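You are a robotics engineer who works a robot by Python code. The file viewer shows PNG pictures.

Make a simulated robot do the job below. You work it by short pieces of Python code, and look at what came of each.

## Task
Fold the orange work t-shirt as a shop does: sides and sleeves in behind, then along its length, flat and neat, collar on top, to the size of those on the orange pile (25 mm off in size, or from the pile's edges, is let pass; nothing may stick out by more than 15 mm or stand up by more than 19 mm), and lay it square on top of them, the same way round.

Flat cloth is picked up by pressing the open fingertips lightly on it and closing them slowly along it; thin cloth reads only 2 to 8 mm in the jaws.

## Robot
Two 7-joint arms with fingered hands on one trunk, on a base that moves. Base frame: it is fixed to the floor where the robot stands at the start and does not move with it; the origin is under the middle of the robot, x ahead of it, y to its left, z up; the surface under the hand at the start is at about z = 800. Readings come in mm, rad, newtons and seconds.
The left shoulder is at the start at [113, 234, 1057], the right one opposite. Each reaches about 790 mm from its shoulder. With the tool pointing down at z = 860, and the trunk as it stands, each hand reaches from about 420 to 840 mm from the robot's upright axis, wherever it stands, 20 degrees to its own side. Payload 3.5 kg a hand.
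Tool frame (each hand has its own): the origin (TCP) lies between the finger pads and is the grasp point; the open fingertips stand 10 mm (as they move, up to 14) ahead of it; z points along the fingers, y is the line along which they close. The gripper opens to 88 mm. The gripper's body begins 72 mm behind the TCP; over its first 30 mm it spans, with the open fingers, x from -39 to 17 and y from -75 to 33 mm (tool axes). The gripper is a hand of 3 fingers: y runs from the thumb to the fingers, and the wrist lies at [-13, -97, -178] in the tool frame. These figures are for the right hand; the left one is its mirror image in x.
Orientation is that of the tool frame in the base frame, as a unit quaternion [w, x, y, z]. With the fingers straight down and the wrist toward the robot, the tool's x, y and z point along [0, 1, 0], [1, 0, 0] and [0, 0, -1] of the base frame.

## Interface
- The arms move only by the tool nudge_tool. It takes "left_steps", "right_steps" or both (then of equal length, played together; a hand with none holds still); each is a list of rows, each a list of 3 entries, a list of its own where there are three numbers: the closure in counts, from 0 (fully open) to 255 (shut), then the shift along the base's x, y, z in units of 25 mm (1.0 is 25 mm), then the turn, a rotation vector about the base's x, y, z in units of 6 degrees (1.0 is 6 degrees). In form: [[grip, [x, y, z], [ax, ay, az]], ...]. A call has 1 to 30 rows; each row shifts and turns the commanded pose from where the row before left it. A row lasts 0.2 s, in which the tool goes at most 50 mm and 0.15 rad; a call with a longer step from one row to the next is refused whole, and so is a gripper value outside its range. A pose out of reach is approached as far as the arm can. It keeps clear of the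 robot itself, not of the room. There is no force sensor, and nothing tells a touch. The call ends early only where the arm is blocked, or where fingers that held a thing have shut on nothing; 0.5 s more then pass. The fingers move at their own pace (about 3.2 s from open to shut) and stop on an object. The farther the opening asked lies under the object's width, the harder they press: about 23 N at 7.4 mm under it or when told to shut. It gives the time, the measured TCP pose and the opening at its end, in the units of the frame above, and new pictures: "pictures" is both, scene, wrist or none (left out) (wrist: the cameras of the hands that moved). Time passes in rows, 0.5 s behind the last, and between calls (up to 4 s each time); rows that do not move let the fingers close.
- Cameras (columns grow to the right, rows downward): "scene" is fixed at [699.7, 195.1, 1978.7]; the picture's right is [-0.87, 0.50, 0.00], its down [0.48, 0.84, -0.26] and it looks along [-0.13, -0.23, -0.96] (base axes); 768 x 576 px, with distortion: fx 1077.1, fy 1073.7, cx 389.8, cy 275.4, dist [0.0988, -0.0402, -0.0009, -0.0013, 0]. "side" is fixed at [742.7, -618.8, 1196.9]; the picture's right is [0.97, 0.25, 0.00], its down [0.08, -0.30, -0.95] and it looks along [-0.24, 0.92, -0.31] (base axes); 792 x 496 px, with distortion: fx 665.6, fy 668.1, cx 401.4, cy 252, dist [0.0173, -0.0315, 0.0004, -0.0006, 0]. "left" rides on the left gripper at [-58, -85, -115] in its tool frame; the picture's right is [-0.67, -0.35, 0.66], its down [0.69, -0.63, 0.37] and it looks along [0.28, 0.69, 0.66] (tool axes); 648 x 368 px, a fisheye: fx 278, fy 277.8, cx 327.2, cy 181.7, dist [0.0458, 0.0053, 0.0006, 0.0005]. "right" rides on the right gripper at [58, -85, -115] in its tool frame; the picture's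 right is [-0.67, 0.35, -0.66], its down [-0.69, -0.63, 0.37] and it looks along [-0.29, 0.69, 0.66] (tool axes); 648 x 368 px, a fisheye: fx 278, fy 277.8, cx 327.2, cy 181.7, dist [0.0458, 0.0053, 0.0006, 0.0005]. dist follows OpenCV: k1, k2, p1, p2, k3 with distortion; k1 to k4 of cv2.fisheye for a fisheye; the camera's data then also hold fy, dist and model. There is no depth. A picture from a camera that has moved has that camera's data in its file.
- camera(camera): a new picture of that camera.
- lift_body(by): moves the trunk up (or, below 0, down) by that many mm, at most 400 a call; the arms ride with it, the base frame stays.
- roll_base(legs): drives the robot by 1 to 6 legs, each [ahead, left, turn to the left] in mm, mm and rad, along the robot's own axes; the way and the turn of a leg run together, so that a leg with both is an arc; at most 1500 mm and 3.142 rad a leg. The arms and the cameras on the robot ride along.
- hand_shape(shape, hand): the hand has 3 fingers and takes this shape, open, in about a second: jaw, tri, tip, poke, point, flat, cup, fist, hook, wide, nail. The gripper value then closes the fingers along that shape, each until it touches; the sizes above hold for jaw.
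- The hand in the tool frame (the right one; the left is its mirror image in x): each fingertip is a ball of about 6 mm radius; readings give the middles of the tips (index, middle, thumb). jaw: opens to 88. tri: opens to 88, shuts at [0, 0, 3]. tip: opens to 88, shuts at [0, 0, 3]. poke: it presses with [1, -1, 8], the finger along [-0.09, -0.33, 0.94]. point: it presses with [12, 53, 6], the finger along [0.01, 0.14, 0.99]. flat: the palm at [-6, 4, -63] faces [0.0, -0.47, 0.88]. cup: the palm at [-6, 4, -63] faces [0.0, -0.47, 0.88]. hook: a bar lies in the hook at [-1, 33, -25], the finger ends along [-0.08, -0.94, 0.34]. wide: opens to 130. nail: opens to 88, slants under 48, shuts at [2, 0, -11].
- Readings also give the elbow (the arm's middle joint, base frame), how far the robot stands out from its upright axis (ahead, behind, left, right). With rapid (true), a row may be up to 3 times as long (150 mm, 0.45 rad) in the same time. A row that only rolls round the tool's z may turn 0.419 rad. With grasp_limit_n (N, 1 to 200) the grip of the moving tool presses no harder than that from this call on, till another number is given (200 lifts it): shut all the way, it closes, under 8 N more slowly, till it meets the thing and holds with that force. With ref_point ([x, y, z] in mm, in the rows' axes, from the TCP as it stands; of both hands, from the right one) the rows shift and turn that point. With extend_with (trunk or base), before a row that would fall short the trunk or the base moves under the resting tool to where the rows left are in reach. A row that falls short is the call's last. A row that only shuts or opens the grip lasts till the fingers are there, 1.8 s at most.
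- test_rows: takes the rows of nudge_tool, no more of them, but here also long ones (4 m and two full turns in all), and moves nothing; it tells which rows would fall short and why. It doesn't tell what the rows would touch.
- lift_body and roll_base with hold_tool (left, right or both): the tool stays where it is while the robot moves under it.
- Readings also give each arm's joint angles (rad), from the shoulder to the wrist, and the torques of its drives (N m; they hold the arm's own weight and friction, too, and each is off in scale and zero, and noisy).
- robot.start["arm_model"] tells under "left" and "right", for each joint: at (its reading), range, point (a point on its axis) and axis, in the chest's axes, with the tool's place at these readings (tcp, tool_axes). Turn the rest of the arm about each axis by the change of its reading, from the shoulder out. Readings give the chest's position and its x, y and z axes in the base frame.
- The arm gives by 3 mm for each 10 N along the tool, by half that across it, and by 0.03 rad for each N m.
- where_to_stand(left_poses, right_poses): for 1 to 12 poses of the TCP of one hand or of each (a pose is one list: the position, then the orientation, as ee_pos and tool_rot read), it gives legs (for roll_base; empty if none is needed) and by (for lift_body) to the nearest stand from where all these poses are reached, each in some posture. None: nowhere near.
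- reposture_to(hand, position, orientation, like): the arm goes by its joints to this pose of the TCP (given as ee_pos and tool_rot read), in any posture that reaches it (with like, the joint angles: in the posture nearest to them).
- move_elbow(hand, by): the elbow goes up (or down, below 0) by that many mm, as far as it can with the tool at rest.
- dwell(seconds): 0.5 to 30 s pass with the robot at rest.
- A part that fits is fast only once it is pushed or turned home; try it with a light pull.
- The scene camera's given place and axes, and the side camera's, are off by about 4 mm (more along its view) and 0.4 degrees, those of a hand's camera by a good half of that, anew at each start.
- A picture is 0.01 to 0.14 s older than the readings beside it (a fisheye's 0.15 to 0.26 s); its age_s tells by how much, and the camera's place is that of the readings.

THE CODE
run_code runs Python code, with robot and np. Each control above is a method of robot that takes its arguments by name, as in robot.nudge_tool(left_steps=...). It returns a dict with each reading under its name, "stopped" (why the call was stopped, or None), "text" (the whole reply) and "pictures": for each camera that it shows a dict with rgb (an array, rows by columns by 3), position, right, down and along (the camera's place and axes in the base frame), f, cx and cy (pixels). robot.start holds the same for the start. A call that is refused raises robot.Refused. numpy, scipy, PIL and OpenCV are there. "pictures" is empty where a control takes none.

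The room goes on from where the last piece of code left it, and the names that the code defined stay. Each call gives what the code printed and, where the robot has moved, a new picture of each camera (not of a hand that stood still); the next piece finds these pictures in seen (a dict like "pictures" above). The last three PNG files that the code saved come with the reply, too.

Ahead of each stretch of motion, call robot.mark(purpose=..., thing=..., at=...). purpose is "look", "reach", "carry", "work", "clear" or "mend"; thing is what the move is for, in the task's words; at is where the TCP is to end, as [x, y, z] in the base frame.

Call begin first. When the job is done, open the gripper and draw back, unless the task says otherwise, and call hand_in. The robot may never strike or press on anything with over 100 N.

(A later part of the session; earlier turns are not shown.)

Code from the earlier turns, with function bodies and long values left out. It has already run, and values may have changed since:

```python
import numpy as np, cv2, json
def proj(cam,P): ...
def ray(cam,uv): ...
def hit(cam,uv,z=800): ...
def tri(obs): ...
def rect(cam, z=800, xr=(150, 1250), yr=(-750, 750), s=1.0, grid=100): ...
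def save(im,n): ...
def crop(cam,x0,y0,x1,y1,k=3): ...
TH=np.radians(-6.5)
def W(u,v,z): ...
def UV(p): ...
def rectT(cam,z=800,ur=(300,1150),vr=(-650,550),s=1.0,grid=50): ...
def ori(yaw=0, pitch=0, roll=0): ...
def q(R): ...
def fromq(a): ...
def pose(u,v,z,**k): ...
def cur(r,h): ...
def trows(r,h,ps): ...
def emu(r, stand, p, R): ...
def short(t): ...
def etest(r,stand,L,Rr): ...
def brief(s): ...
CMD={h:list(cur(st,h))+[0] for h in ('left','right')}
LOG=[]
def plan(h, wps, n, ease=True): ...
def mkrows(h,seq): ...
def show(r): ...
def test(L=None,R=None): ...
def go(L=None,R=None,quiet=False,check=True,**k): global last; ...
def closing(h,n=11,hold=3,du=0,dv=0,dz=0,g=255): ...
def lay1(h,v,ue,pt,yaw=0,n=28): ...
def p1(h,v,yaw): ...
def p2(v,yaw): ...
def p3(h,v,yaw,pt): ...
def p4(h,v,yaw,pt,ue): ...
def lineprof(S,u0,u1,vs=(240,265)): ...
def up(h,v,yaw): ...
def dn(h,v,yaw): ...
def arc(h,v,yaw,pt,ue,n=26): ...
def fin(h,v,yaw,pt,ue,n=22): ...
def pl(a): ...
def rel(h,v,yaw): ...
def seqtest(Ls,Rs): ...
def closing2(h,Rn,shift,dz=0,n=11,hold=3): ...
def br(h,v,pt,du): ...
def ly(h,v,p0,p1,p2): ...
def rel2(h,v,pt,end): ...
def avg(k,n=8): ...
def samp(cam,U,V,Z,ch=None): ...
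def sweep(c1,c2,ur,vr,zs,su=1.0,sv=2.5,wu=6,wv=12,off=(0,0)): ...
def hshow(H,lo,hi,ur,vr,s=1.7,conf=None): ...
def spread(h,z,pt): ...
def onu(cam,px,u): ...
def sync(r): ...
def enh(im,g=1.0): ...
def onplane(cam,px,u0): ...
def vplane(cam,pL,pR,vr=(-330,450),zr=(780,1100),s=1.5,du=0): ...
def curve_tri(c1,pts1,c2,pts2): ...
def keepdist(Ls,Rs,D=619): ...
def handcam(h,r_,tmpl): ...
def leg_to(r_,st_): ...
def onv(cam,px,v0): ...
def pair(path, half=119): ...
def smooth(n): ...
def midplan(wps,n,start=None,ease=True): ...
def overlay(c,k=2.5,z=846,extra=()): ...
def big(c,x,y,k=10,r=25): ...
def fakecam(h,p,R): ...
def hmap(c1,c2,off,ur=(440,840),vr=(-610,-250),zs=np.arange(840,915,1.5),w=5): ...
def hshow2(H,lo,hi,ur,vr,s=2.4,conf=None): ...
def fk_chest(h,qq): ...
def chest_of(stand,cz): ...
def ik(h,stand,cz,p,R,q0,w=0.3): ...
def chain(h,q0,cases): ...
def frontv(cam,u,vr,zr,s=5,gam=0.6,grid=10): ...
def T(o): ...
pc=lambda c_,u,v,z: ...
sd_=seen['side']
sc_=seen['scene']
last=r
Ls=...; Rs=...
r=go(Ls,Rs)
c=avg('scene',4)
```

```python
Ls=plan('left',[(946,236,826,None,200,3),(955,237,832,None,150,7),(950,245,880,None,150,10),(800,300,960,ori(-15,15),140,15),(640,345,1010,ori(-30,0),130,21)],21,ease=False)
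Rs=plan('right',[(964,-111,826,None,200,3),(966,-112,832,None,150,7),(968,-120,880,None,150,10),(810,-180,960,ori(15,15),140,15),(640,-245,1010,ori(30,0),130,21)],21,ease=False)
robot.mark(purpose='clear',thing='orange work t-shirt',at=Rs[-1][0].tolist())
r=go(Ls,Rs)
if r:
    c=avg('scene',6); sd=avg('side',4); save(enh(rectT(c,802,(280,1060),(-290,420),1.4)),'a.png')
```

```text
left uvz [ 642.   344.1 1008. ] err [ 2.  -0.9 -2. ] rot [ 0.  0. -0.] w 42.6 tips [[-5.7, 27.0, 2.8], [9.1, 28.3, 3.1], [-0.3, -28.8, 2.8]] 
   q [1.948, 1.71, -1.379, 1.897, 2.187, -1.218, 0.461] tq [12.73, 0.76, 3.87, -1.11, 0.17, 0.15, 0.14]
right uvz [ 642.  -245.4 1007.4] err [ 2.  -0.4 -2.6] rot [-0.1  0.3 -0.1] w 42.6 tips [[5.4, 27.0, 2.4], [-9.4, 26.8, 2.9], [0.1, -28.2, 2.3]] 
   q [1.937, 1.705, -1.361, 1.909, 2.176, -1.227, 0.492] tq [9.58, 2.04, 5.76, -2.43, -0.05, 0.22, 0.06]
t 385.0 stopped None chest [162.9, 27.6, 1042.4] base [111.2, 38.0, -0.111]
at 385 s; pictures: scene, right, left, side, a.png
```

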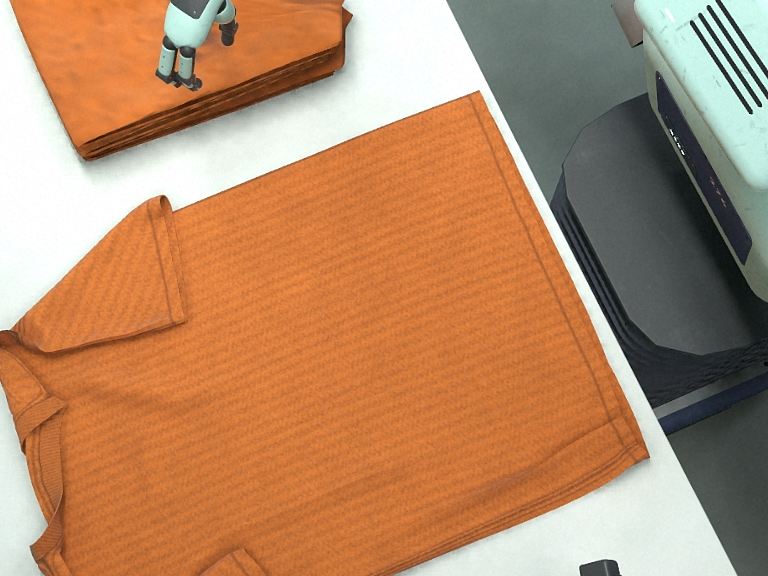

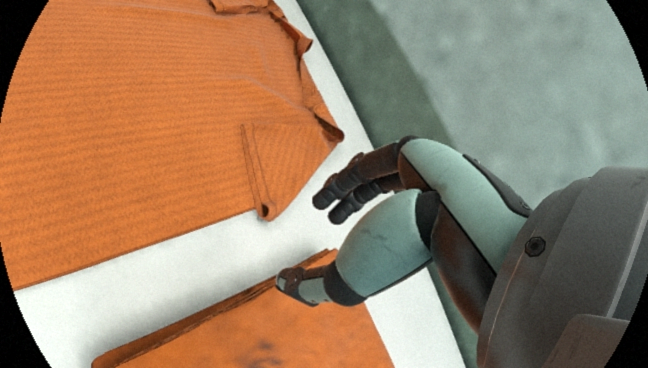

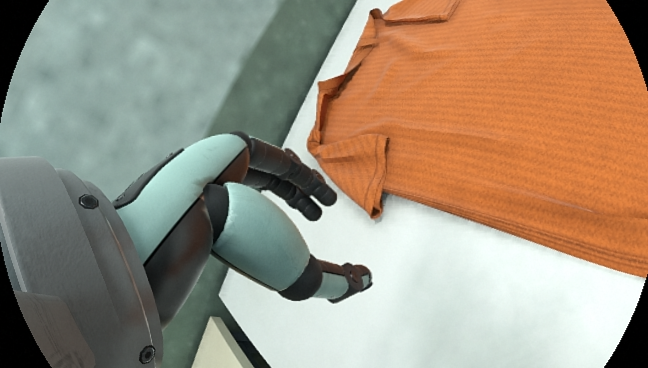

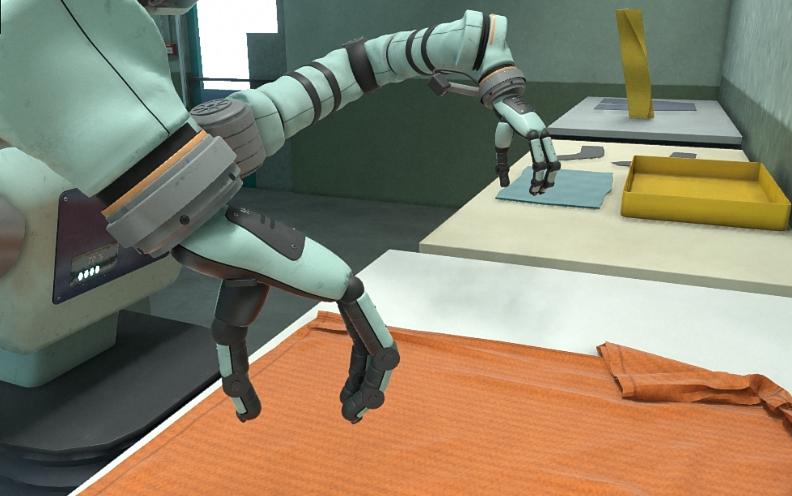

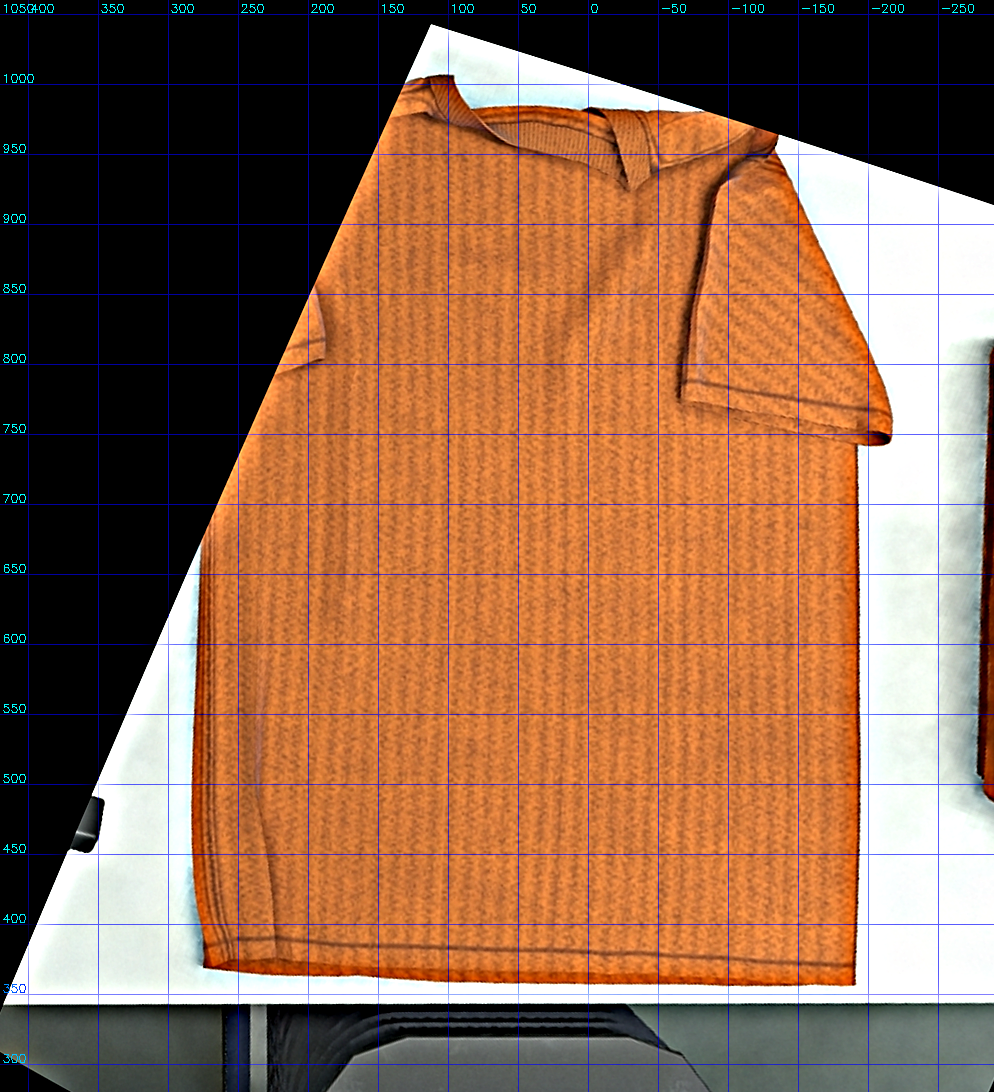

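```python
cl=avg('left',6);cr=avg('right',6)
V2=(cl,cr,c,sd)
save(np.vstack([enh(rectT(x,805,(690,1070),(-260,380),1.7)) for x in (cl,cr)]),'a.png')
save(np.hstack([enh(crop(cl,290,0,470,230,4)),enh(crop(cr,190,0,370,230,4))]),'b.png')
save(np.vstack([enh(crop(sd,560,320,792,460,5)),enh(crop(sd,260,290,492,390,5))]),'c.png')
```

```text
at 385 s; pictures: a.png, b.png, c.png
```

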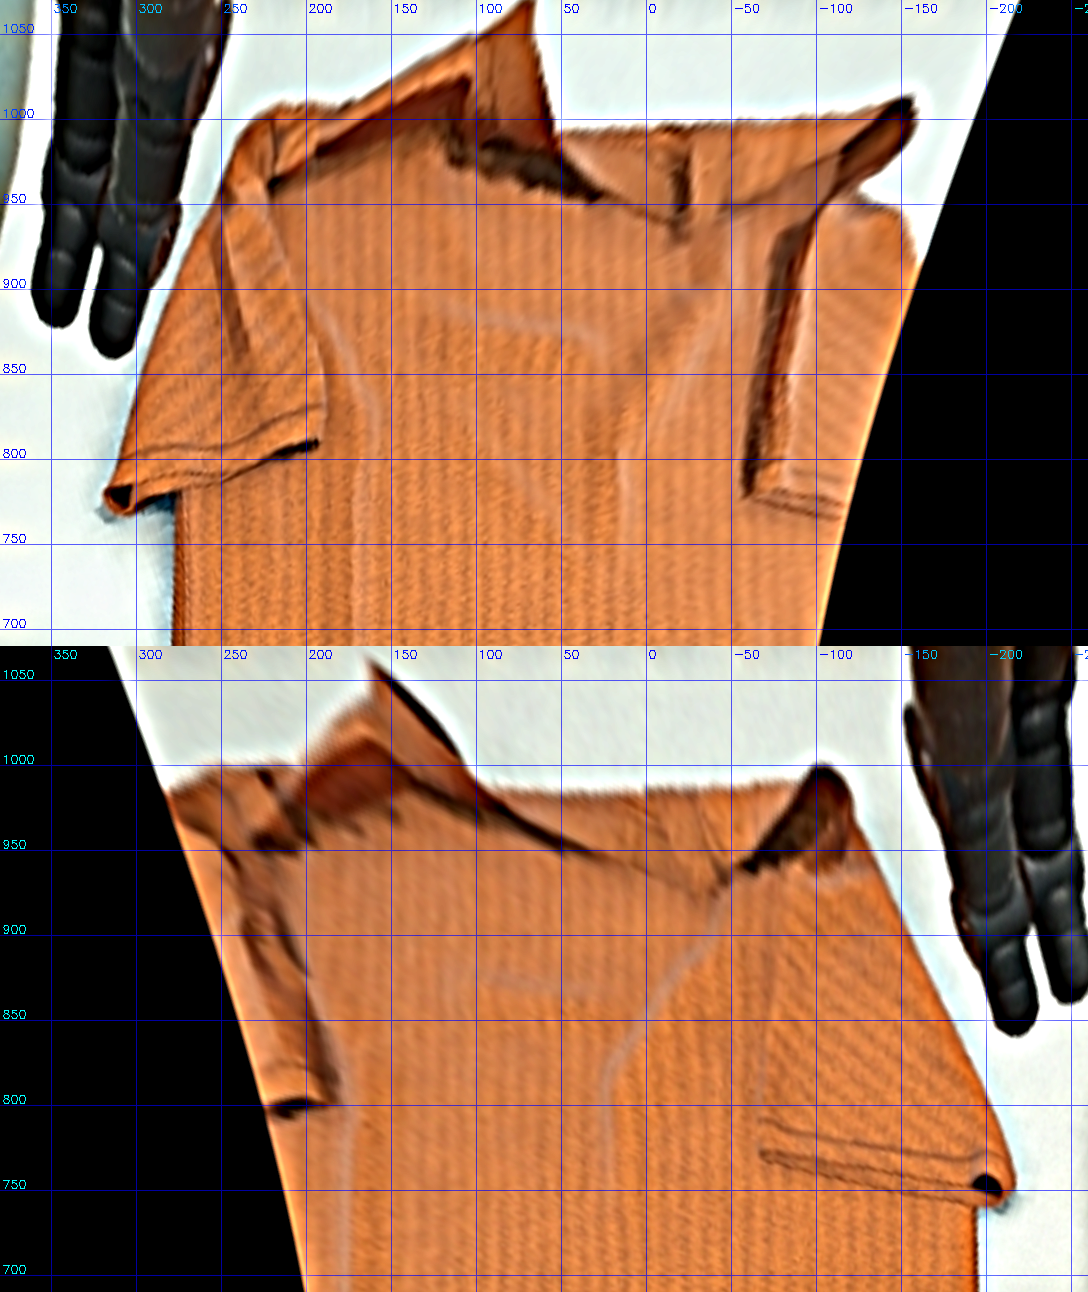

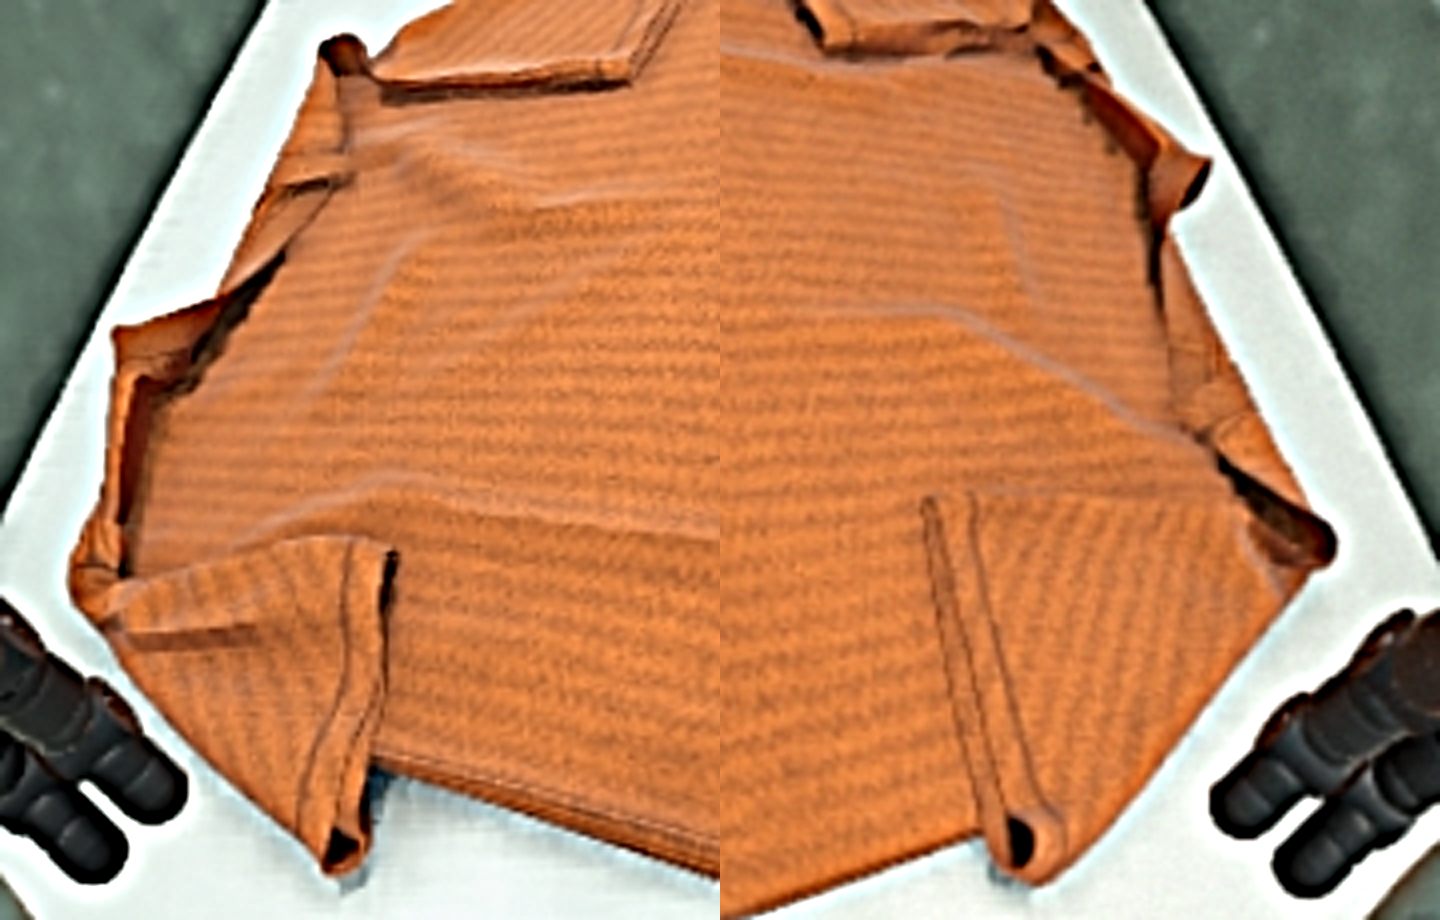

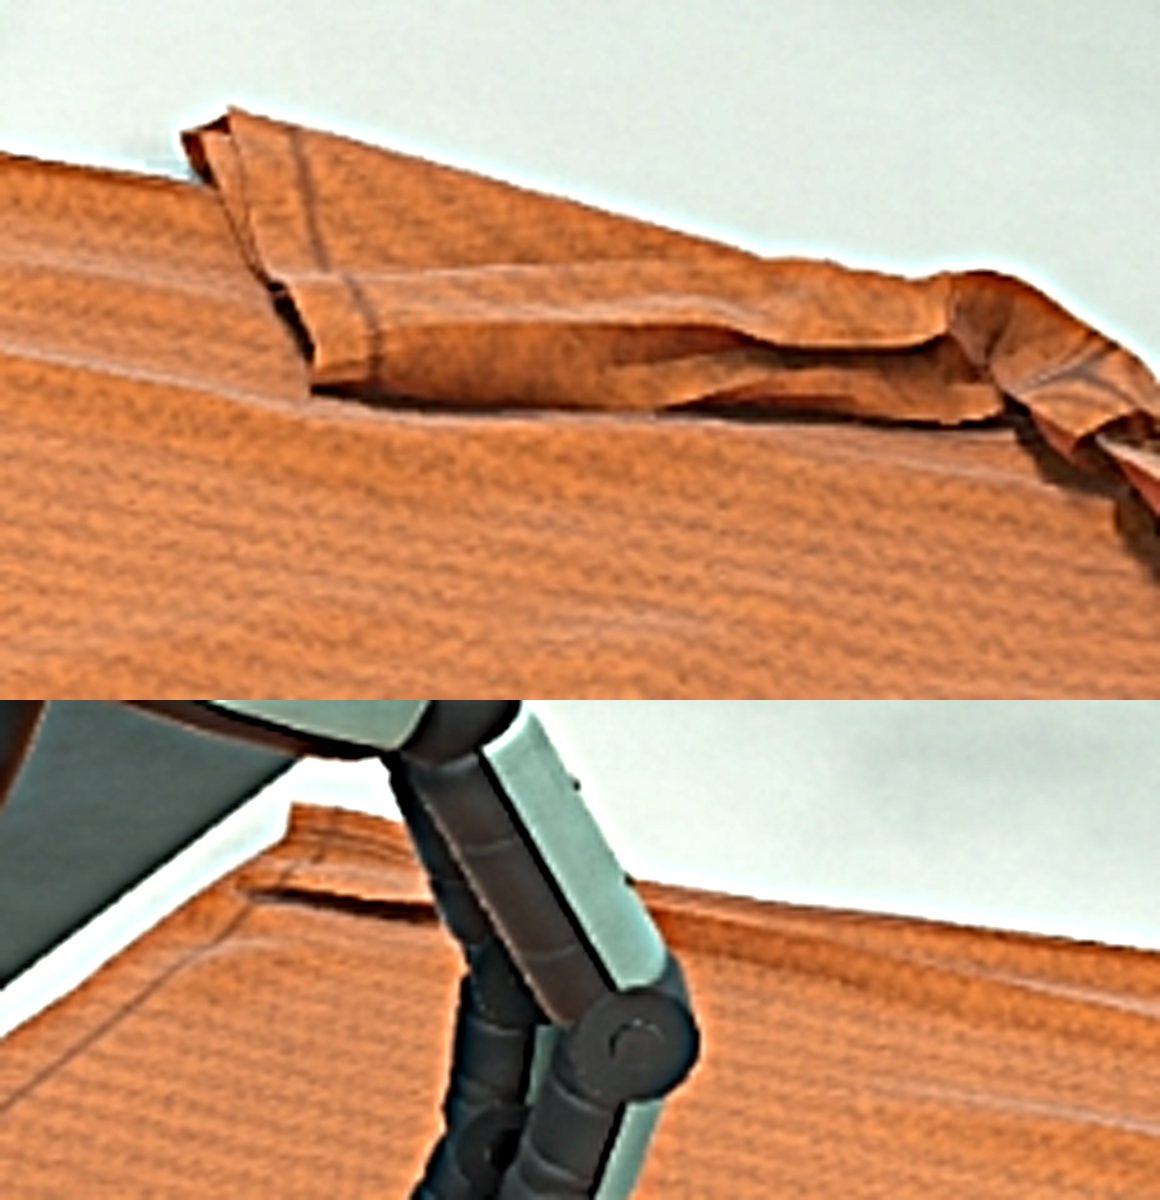

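```python
robot.mark(purpose='mend',thing='orange work t-shirt: smooth the curled yoke open',at=W(930,-35,830).tolist())
r=robot.hand_shape(shape='flat',hand='right'); last=r; LOG.append(r); CMD['right'][2]=0; show(r); print(r['right_shape'])
```

```text
left uvz [ 640.5  344.5 1009.2] err [ 0.5 -0.5 -0.8] rot [0.  0.  0.1] w 42.6 tips [[-5.7, 27.0, 2.8], [9.1, 28.3, 3.1], [-0.3, -28.8, 2.8]] 
   q [1.948, 1.712, -1.377, 1.899, 2.189, -1.222, 0.461] tq [12.34, 0.06, 3.97, -1.4, 0.08, 0.25, 0.04]
right uvz [ 641.3 -245.4 1008.3] err [ 1.3 -0.4 -1.7] rot [ 0.   0.3 -0.2] w 80.5 tips [[9.2, 75.8, -16.4], [-9.6, 87.5, -13.0], [38.8, 43.7, -38.2]] 
   q [1.937, 1.705, -1.361, 1.909, 2.176, -1.229, 0.494] tq [9.05, 1.6, 5.45, -2.98, -0.22, 0.34, 0.02]
t 385.9 stopped None chest [162.1, 27.7, 1042.5] base [111.2, 38.0, -0.111]
flat
at 386 s; pictures: scene, right, side
```

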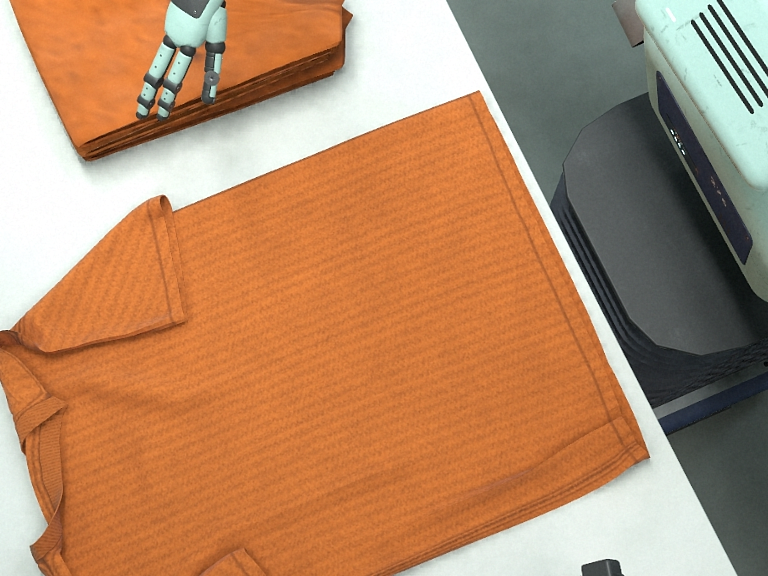

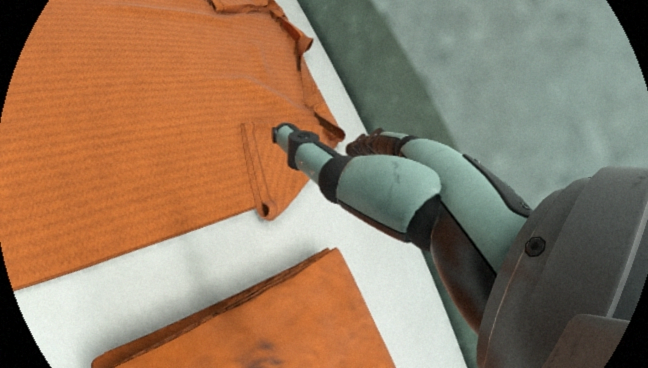

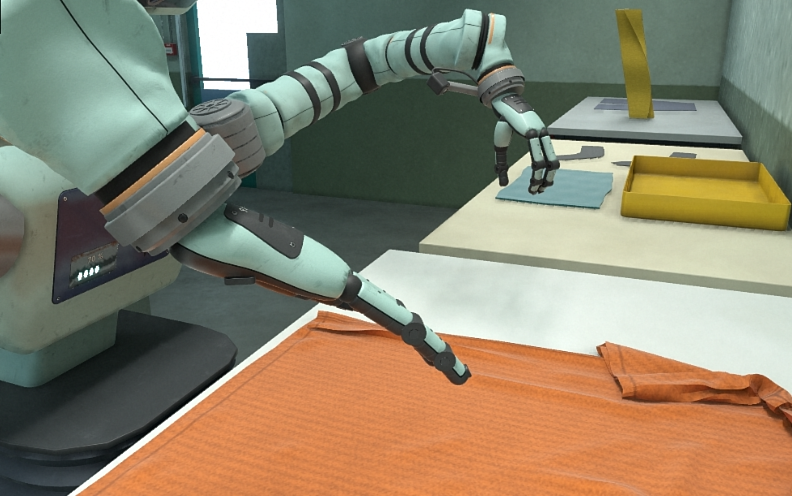

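```python
TIP={'right':np.array([-9.6,87.5,-13.0]),'left':np.array([9.6,87.5,-13.0])}
def tipwp(h,u,v,z,R,g=0,t=None):
    p=UV(W(u,v,z)-R.apply(TIP[h])); return (*p,R,g)+((t,) if t is not None else ())
for yaw,pit in ((10,12),(10,18),(0,15)):
  for ue in (1030,1020,1010,1000):
    R_=ori(yaw,pit)
    Rs=plan('right',[tipwp('right',820,-90,900,ori(15,8),0,7),tipwp('right',890,-30,814,R_,0,12),tipwp('right',940,-30,811,R_,0,16),tipwp('right',ue,-30,822,R_,0,23)],23,ease=False)
    t_=test(None,Rs); print(yaw,pit,ue,brief(t_))
    if 'every' in t_: break
```

```text
10 12 1030 R rows 21, 22, 23 [row 21: the arm is stretched] 9.0
10 12 1020 R rows 21, 22, 23 [row 21: the arm is stretched] 3.0
10 12 1010 R rows 22, 23 [row 22: the arm is stretched] 6.0
10 12 1000 R rows 23 [row 23: the arm is stretched] 4.0
10 18 1030 R rows 22, 23 [row 22: the arm is stretched] 15.0
10 18 1020 R rows 22, 23 [row 22: the arm is stretched] 7.0
10 18 1010 R rows 23 [row 23: the arm is stretched] 7.0
10 18 1000 every row is in reach | 
0 15 1030 R rows 21, 22, 23 [row 21: the arm is stretched] 10.0
0 15 1020 R rows 21, 22, 23 [row 21: the arm is stretched] 4.0
0 15 1010 R rows 22, 23 [row 22: the arm is stretched] 7.0
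0 15 1000 R rows 23 [row 23: the arm is stretched] 6.0
at 386 s; pictures: scene, side
```

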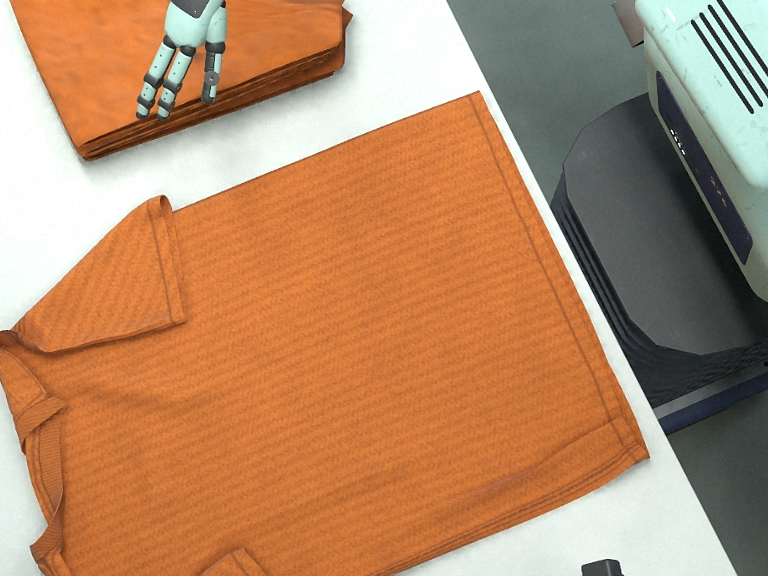

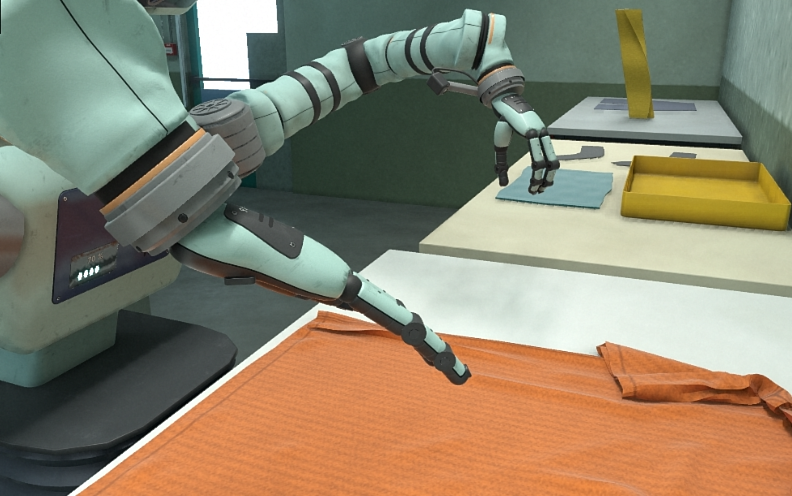

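```python
R_=ori(8,17)
for ue in (1006,1003,1000):
    Rs=plan('right',[tipwp('right',810,-105,900,ori(14,10),0,7),tipwp('right',895,-50,815,R_,0,12),tipwp('right',935,-50,811,R_,0,15),tipwp('right',ue,-50,816,R_,0,21),tipwp('right',ue+8,-48,850,ori(8,19),0,25)],25,ease=False)
    t_=test(None,Rs); print(ue,brief(t_))
    if 'every' in t_: break
r=go(None,Rs)
```

```text
1006 R rows 22 [row 22: the arm is stretched] 6.0
1003 every row is in reach | 
left uvz [ 640.7  345.5 1008.8] err [ 0.7  0.5 -1.2] rot [-0.1  0.1  0.1] w 42.6 tips [[-5.7, 27.0, 2.8], [9.1, 28.3, 3.1], [-0.3, -28.8, 2.8]] 
   q [1.948, 1.714, -1.377, 1.902, 2.187, -1.22, 0.463] tq [12.1, 0.65, 3.9, -1.54, 0.12, 0.21, 0.07]
right uvz [936.6 -48.4 806.7] err [ 4.7  1.  -2.5] rot [-0.   0.3 -0.3] w 80.5 tips [[9.7, 81.1, -19.2], [-9.0, 88.7, -17.1], [33.7, 48.2, -39.6]] 
   q [1.705, 0.354, -1.478, 0.4, 1.349, -0.527, 0.728] tq [18.3, 5.3, 2.37, -2.06, -0.11, 0.29, -0.03]
t 391.5 stopped None chest [163.2, 28.7, 1042.8] base [111.2, 38.0, -0.111]
at 391 s; pictures: scene, right, side
```

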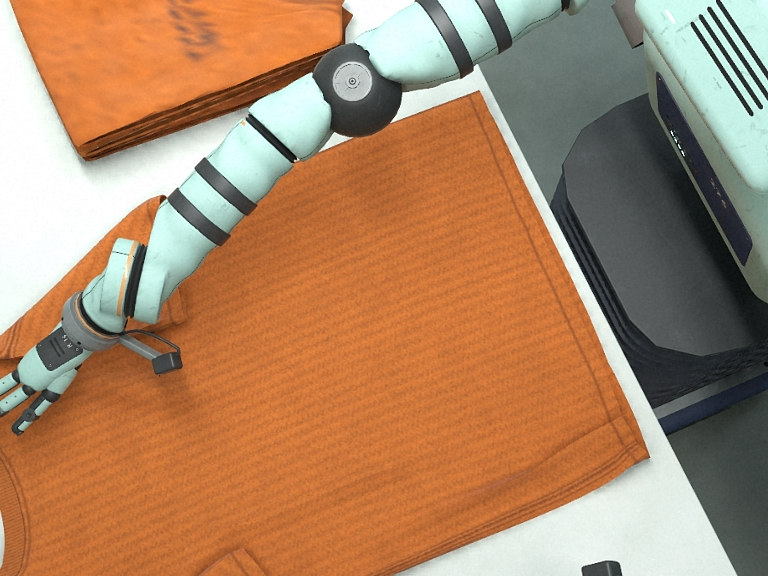

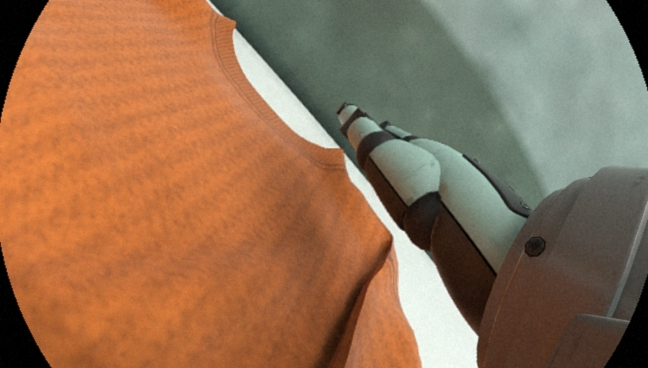

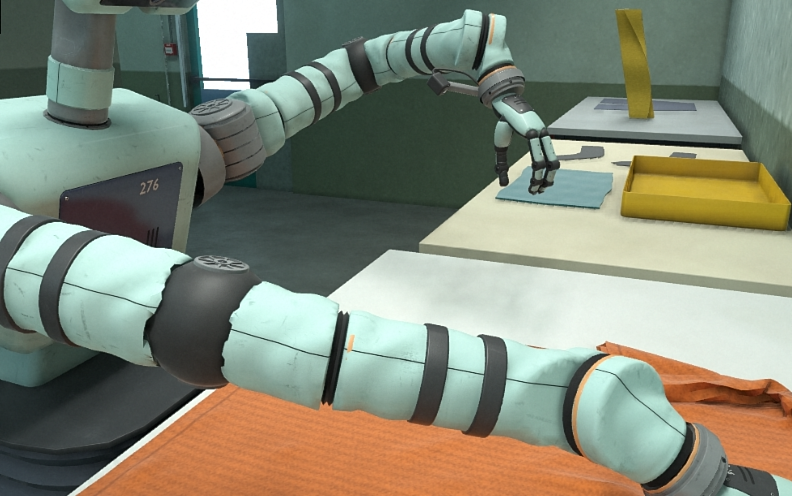

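```python
Rs=plan('right',[(900,-80,880,ori(15,17),0),(745,-262,945,ori(62,15),0)],13)
Ls=plan('left',[(765,355,945,ori(-62,15),110)],13)
robot.mark(purpose='reach',thing='orange work t-shirt: sides at the armpits',at=Rs[-1][0].tolist())
r=go(Ls,Rs)
if r:
    r=robot.hand_shape(shape='jaw',hand='right'); last=r; LOG.append(r); CMD['right'][2]=0
    c=avg('scene',6); sd=avg('side',4); cl=avg('left',4); cr=avg('right',4); V3=(cl,cr,c,sd)
    save(enh(rectT(c,802,(280,1060),(-290,420),1.4)),'a.png')
    save(np.vstack([enh(rectT(x,805,(690,1070),(-260,380),1.7)) for x in (cl,cr)]),'b.png')
```

```text
left uvz [766.6 354.2 943.8] err [ 1.6 -0.8 -1.2] rot [0.2 0.1 0. ] w 49.5 tips [[-4.9, 30.9, 2.8], [8.6, 30.8, 2.7], [-0.7, -31.8, 2.9]] 
   q [1.524, 1.257, -1.026, 1.077, 2.697, -1.361, -0.656] tq [19.34, 4.0, 3.51, 0.31, 0.47, 0.27, 0.13]
right uvz [ 746.6 -262.9  942.8] err [ 1.6 -0.9 -2.2] rot [ 0.  -0.  -0.2] w 80.5 tips [[9.7, 81.1, -19.2], [-9.0, 88.7, -17.1], [33.7, 48.2, -39.6]] 
   q [1.391, 1.316, -0.864, 1.22, 2.618, -1.342, -0.586] tq [13.56, 6.85, 5.43, -0.88, 0.31, 0.28, 0.05]
t 394.5 stopped None chest [163.3, 27.4, 1042.6] base [111.2, 38.0, -0.111]
at 395 s; pictures: scene, right, left, side, a.png, b.png
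```

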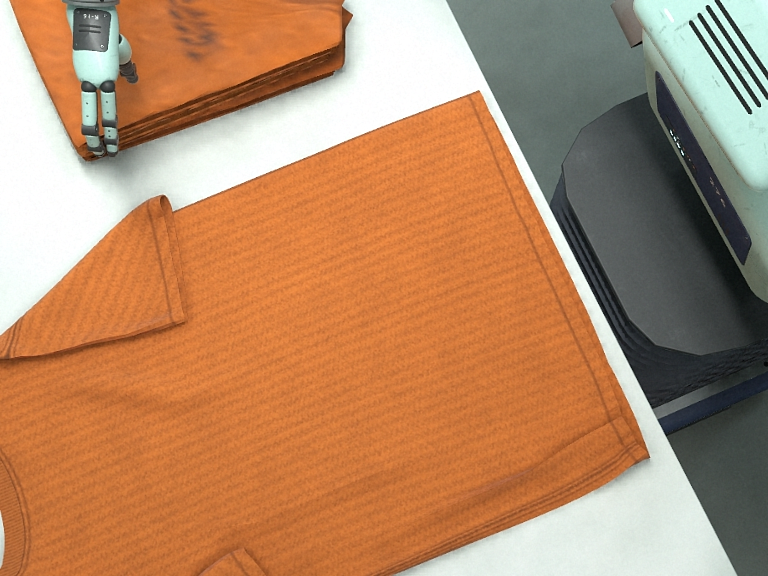

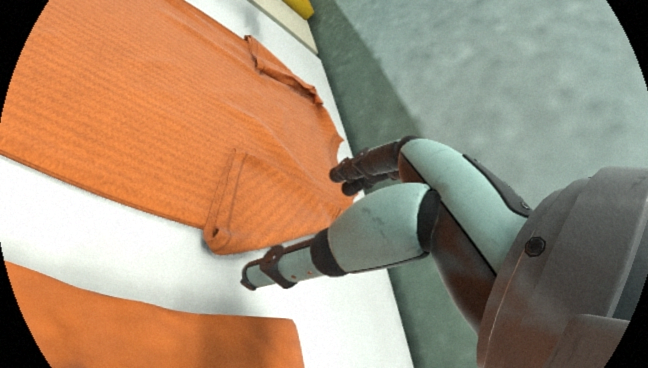

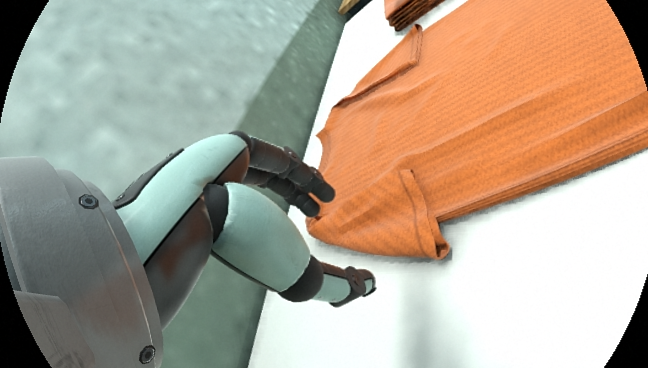

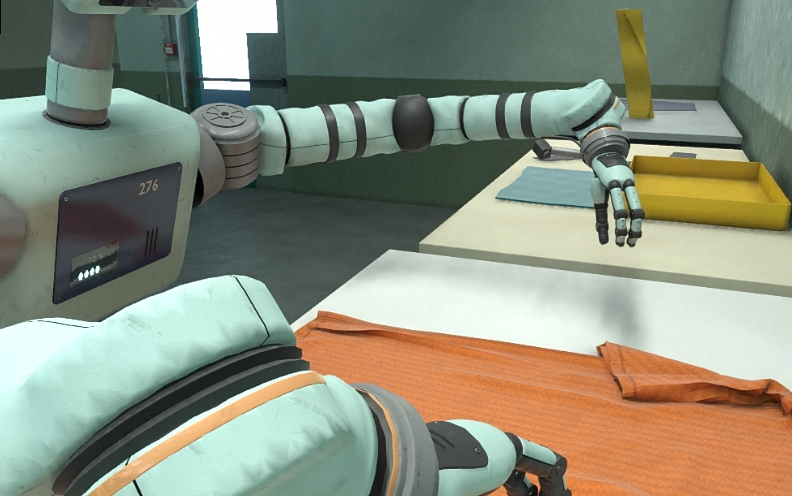

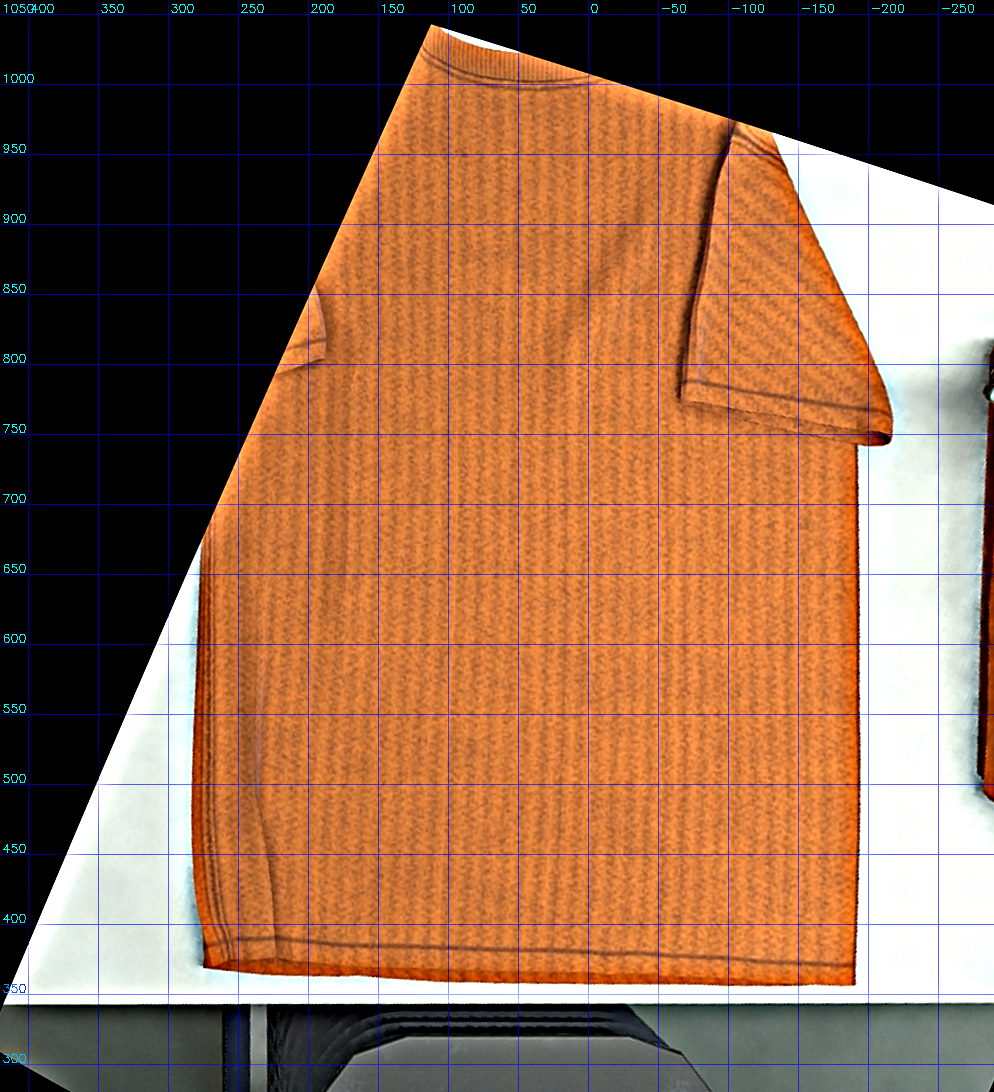

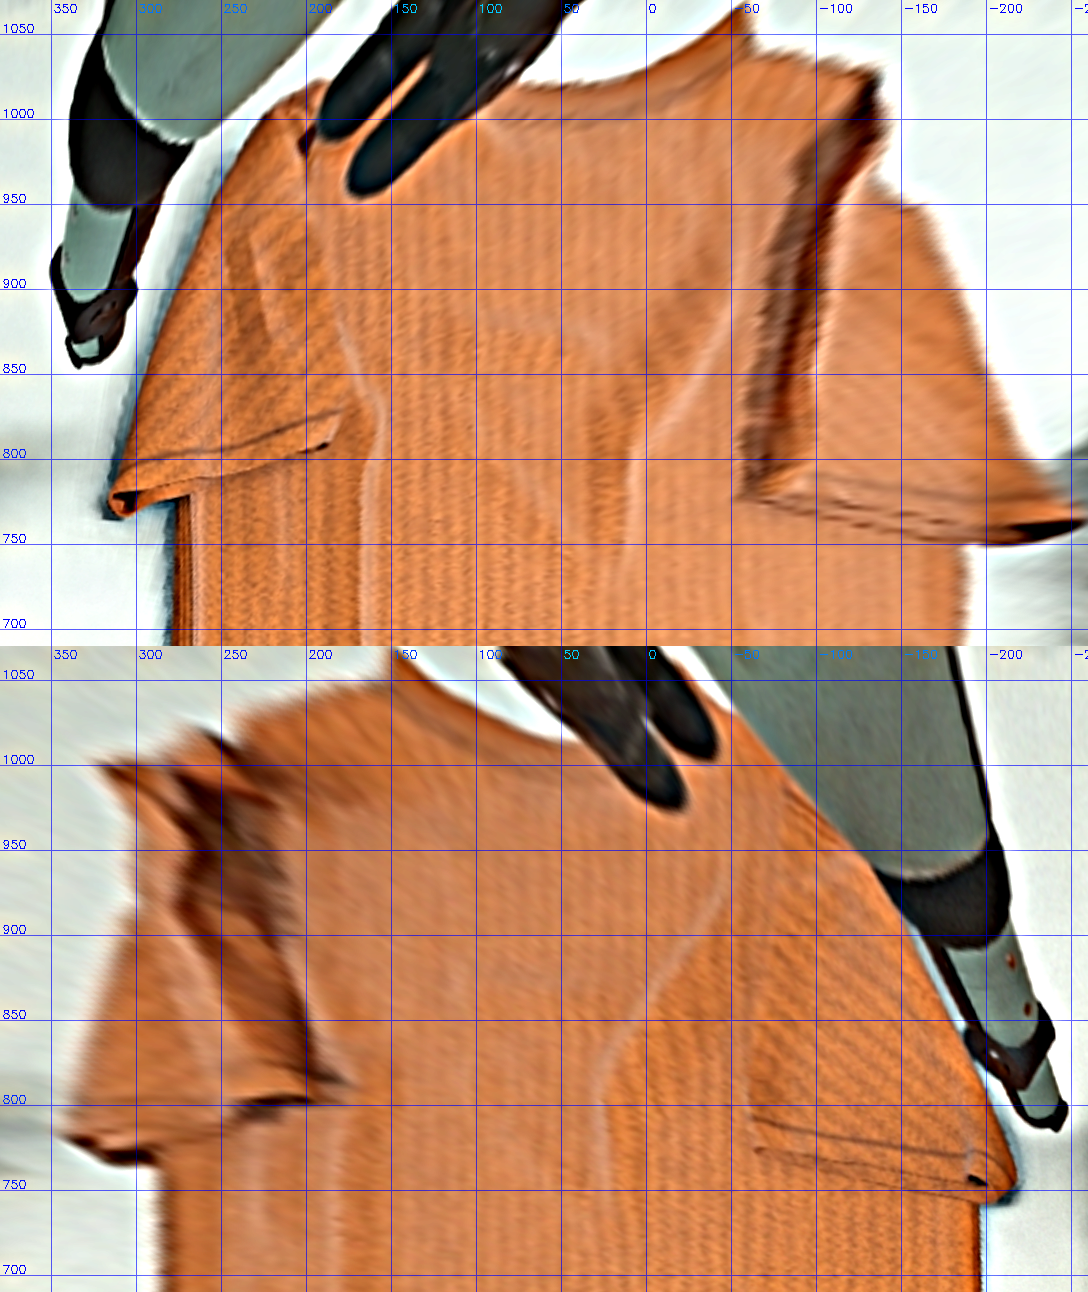

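```python
Sb=(106.3,50.4,0.14); cz=1042.6
for yw,tl in ((90,30),(90,45),(100,45),(80,30),(80,45)):
    print('yaw',yw,'tilt',tl)
    chain('right',last['right_joint angles'],[(Sb,cz,(785,-195,815,yw,20,-tl)),(Sb,cz,(785,-85,915,yw,0,-tl)),(Sb,cz,(790,25,825,yw,-20,-tl))])
    chain('left',last['left_joint angles'],[(Sb,cz,(800,297,815,-yw,20,tl)),(Sb,cz,(800,75,825,-yw,-20,tl))])
```

```text
yaw 90 tilt 30
r (106.3, 50.4, 0.14) 1042.6 (785, -195, 815, 90, 20, -30) [ 1.07  1.01 -0.64  1.17  2.47 -1.1  -1.44] 0.0 [ 424. -389.  941.]
r (106.3, 50.4, 0.14) 1042.6 (785, -85, 915, 90, 0, -30) [ 1.49  0.98 -0.89  1.42  1.98 -1.17 -0.74] 0.0 [ 479. -348. 1021.]
r (106.3, 50.4, 0.14) 1042.6 (790, 25, 825, 90, -20, -30) [ 1.63  0.57 -1.16  1.2   1.61 -1.25 -0.49] 0.0 [ 523. -227. 1008.]
l (106.3, 50.4, 0.14) 1042.6 (800, 297, 815, -90, 20, 30) [ 1.17  1.   -0.77  1.06  2.59 -1.1  -1.53] 0.0 [438. 481. 956.]
l (106.3, 50.4, 0.14) 1042.6 (800, 75, 825, -90, -20, 30) [ 1.68  0.55 -1.23  1.12  1.67 -1.19 -0.55] 0.0 [ 524.  319. 1019.]
yaw 90 tilt 45
r (106.3, 50.4, 0.14) 1042.6 (785, -195, 815, 90, 20, -45) [ 0.87  0.99 -0.47  1.38  2.28 -0.81 -1.63] 0.0 [ 389. -402.  907.]
r (106.3, 50.4, 0.14) 1042.6 (785, -85, 915, 90, 0, -45) [ 1.26  0.96 -0.67  1.63  1.61 -1.05 -0.75] 0.0 [ 459. -363.  972.]
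r (106.3, 50.4, 0.14) 1042.6 (790, 25, 825, 90, -20, -45) [ 1.41  0.58 -0.93  1.43  1.21 -1.25 -0.52] 0.0 [ 505. -250.  950.]
l (106.3, 50.4, 0.14) 1042.6 (800, 297, 815, -90, 20, 45) [ 0.96  1.   -0.59  1.29  2.4  -0.79 -1.72] 0.0 [404. 498. 922.]
l (106.3, 50.4, 0.14) 1042.6 (800, 75, 825, -90, -20, 45) [ 1.41  0.54 -0.9   1.36  1.21 -1.25 -0.57] 0.0 [505. 342. 948.]
yaw 100 tilt 45
r (106.3, 50.4, 0.14) 1042.6 (785, -195, 815, 100, 20, -45) [ 0.95  0.95 -0.46  1.2   2.49 -1.11 -1.75] 0.0 [ 409. -387.  911.]
r (106.3, 50.4, 0.14) 1042.6 (785, -85, 915, 100, 0, -45) [ 1.29  0.97 -0.68  1.53  1.88 -1.07 -1.07] 0.0 [ 461. -363.  979.]
r (106.3, 50.4, 0.14) 1042.6 (790, 25, 825, 100, -20, -45) [ 1.41  0.62 -0.93  1.41  1.35 -1.16 -0.79] 0.0 [ 504. -262.  955.]
l (106.3, 50.4, 0.14) 1042.6 (800, 297, 815, -100, 20, 45) [ 1.04  0.95 -0.6   1.09  2.61 -1.1  -1.83] 0.0 [424. 482. 927.]
l (106.3, 50.4, 0.14) 1042.6 (800, 75, 825, -100, -20, 45) [ 1.4   0.57 -0.89  1.35  1.35 -1.18 -0.85] 0.0 [503. 353. 949.]
yaw 80 tilt 30
r (106.3, 50.4, 0.14) 1042.6 (785, -195, 815, 80, 20, -30) [ 1.01  1.08 -0.67  1.35  2.28 -0.81 -1.3 ] 0.0 [ 407. -406.  944.]
r (106.3, 50.4, 0.14) 1042.6 (785, -85, 915, 80, 0, -30) [ 1.5   1.   -0.93  1.51  1.78 -1.11 -0.46] 0.0 [ 477. -352. 1026.]
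r (106.3, 50.4, 0.14) 1042.6 (790, 25, 825, 80, -20, -30) [ 1.65  0.55 -1.19  1.2   1.53 -1.29 -0.25] 0.0 [ 524. -219. 1012.]
l (106.3, 50.4, 0.14) 1042.6 (800, 297, 815, -80, 20, 30) [ 1.11  1.07 -0.8   1.26  2.4  -0.8  -1.4 ] 0.0 [421. 499. 958.]
l (106.3, 50.4, 0.14) 1042.6 (800, 75, 825, -80, -20, 30) [ 1.72  0.53 -1.29  1.12  1.6  -1.2  -0.3 ] 0.0 [ 526.  311. 1027.]
yaw 80 tilt 45
r (106.3, 50.4, 0.14) 1042.6 (785, -195, 815, 80, 20, -45) [ 0.86  1.08 -0.59  1.53  2.   -0.49 -1.4 ] 0.0 [ 380. -417.  922.]
r (106.3, 50.4, 0.14) 1042.6 (785, -85, 915, 80, 0, -45) [ 1.29  0.96 -0.72  1.7   1.37 -1.07 -0.41] 0.0 [ 461. -361.  977.]
r (106.3, 50.4, 0.14) 1042.6 (790, 25, 825, 80, -20, -45) [ 1.45  0.55 -0.98  1.42  1.12 -1.33 -0.25] 0.0 [ 510. -238.  957.]
l (106.3, 50.4, 0.14) 1042.6 (800, 297, 815, -80, 20, 45) [ 0.95  1.08 -0.69  1.45  2.14 -0.47 -1.51] 0.0 [393. 513. 934.]
l (106.3, 50.4, 0.14) 1042.6 (800, 75, 825, -80, -20, 45) [ 1.48  0.53 -1.01  1.35  1.13 -1.29 -0.29] 0.0 [512. 333. 963.]
at 395 s; pictures: none, as the robot has not moved
```

```python
for yw,tl in ((88,12),(84,12),(80,12)):
    RR,RL=ori(yw,10,-tl),ori(-yw,10,tl+10)
    Rs=plan('right',[(775,-215,880,ori(yw-8,12,-tl*0.7),125),(787,-190,836,RR,125)],12)
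    Ls=plan('left',[(792,315,880,ori(-yw+8,12,tl+3),125),(803,291,836,RL,125)],12)
    t_=test(Ls,Rs); print(yw,brief(t_))
    if 'every' in t_: break
robot.mark(purpose='reach',thing='orange work t-shirt: sides at the armpits',at=W(787,-190,815).tolist())
r=go(Ls,Rs)
if r:
    clB=avg('left',3);crB=avg('right',3)
    save(np.vstack([enh(crop(clB,250,120,560,368,3)),enh(crop(crB,90,120,400,368,3))]),'a.png')
```

```text
88 every row is in reach | 
left uvz [805.  289.9 834.8] err [ 2.  -1.1 -1.2] rot [0.1 0.3 0.3] w 45.3 tips [[-5.4, 27.8, 3.1], [9.4, 28.4, 2.8], [-0.6, -29.6, 2.6]] 
   q [1.333, 0.956, -0.803, 0.988, 2.395, -1.292, -1.199] tq [20.28, 4.75, 3.16, 1.94, 0.48, 0.25, 0.11]
right uvz [ 789.5 -190.2  833.5] err [ 2.5 -0.2 -2.5] rot [0.1 0.1 0.2] w 44.2 tips [[5.1, 28.2, 2.4], [-10.3, 28.0, 3.1], [-0.2, -29.5, 2.6]] 
   q [1.396, 0.92, -0.846, 0.878, 2.508, -1.494, -1.07] tq [15.94, 7.12, 3.79, 0.85, 0.2, 0.32, 0.11]
t 398.3 stopped None chest [164.0, 27.4, 1042.1] base [111.2, 38.0, -0.111]
at 398 s; pictures: scene, right, left, side, a.png
```

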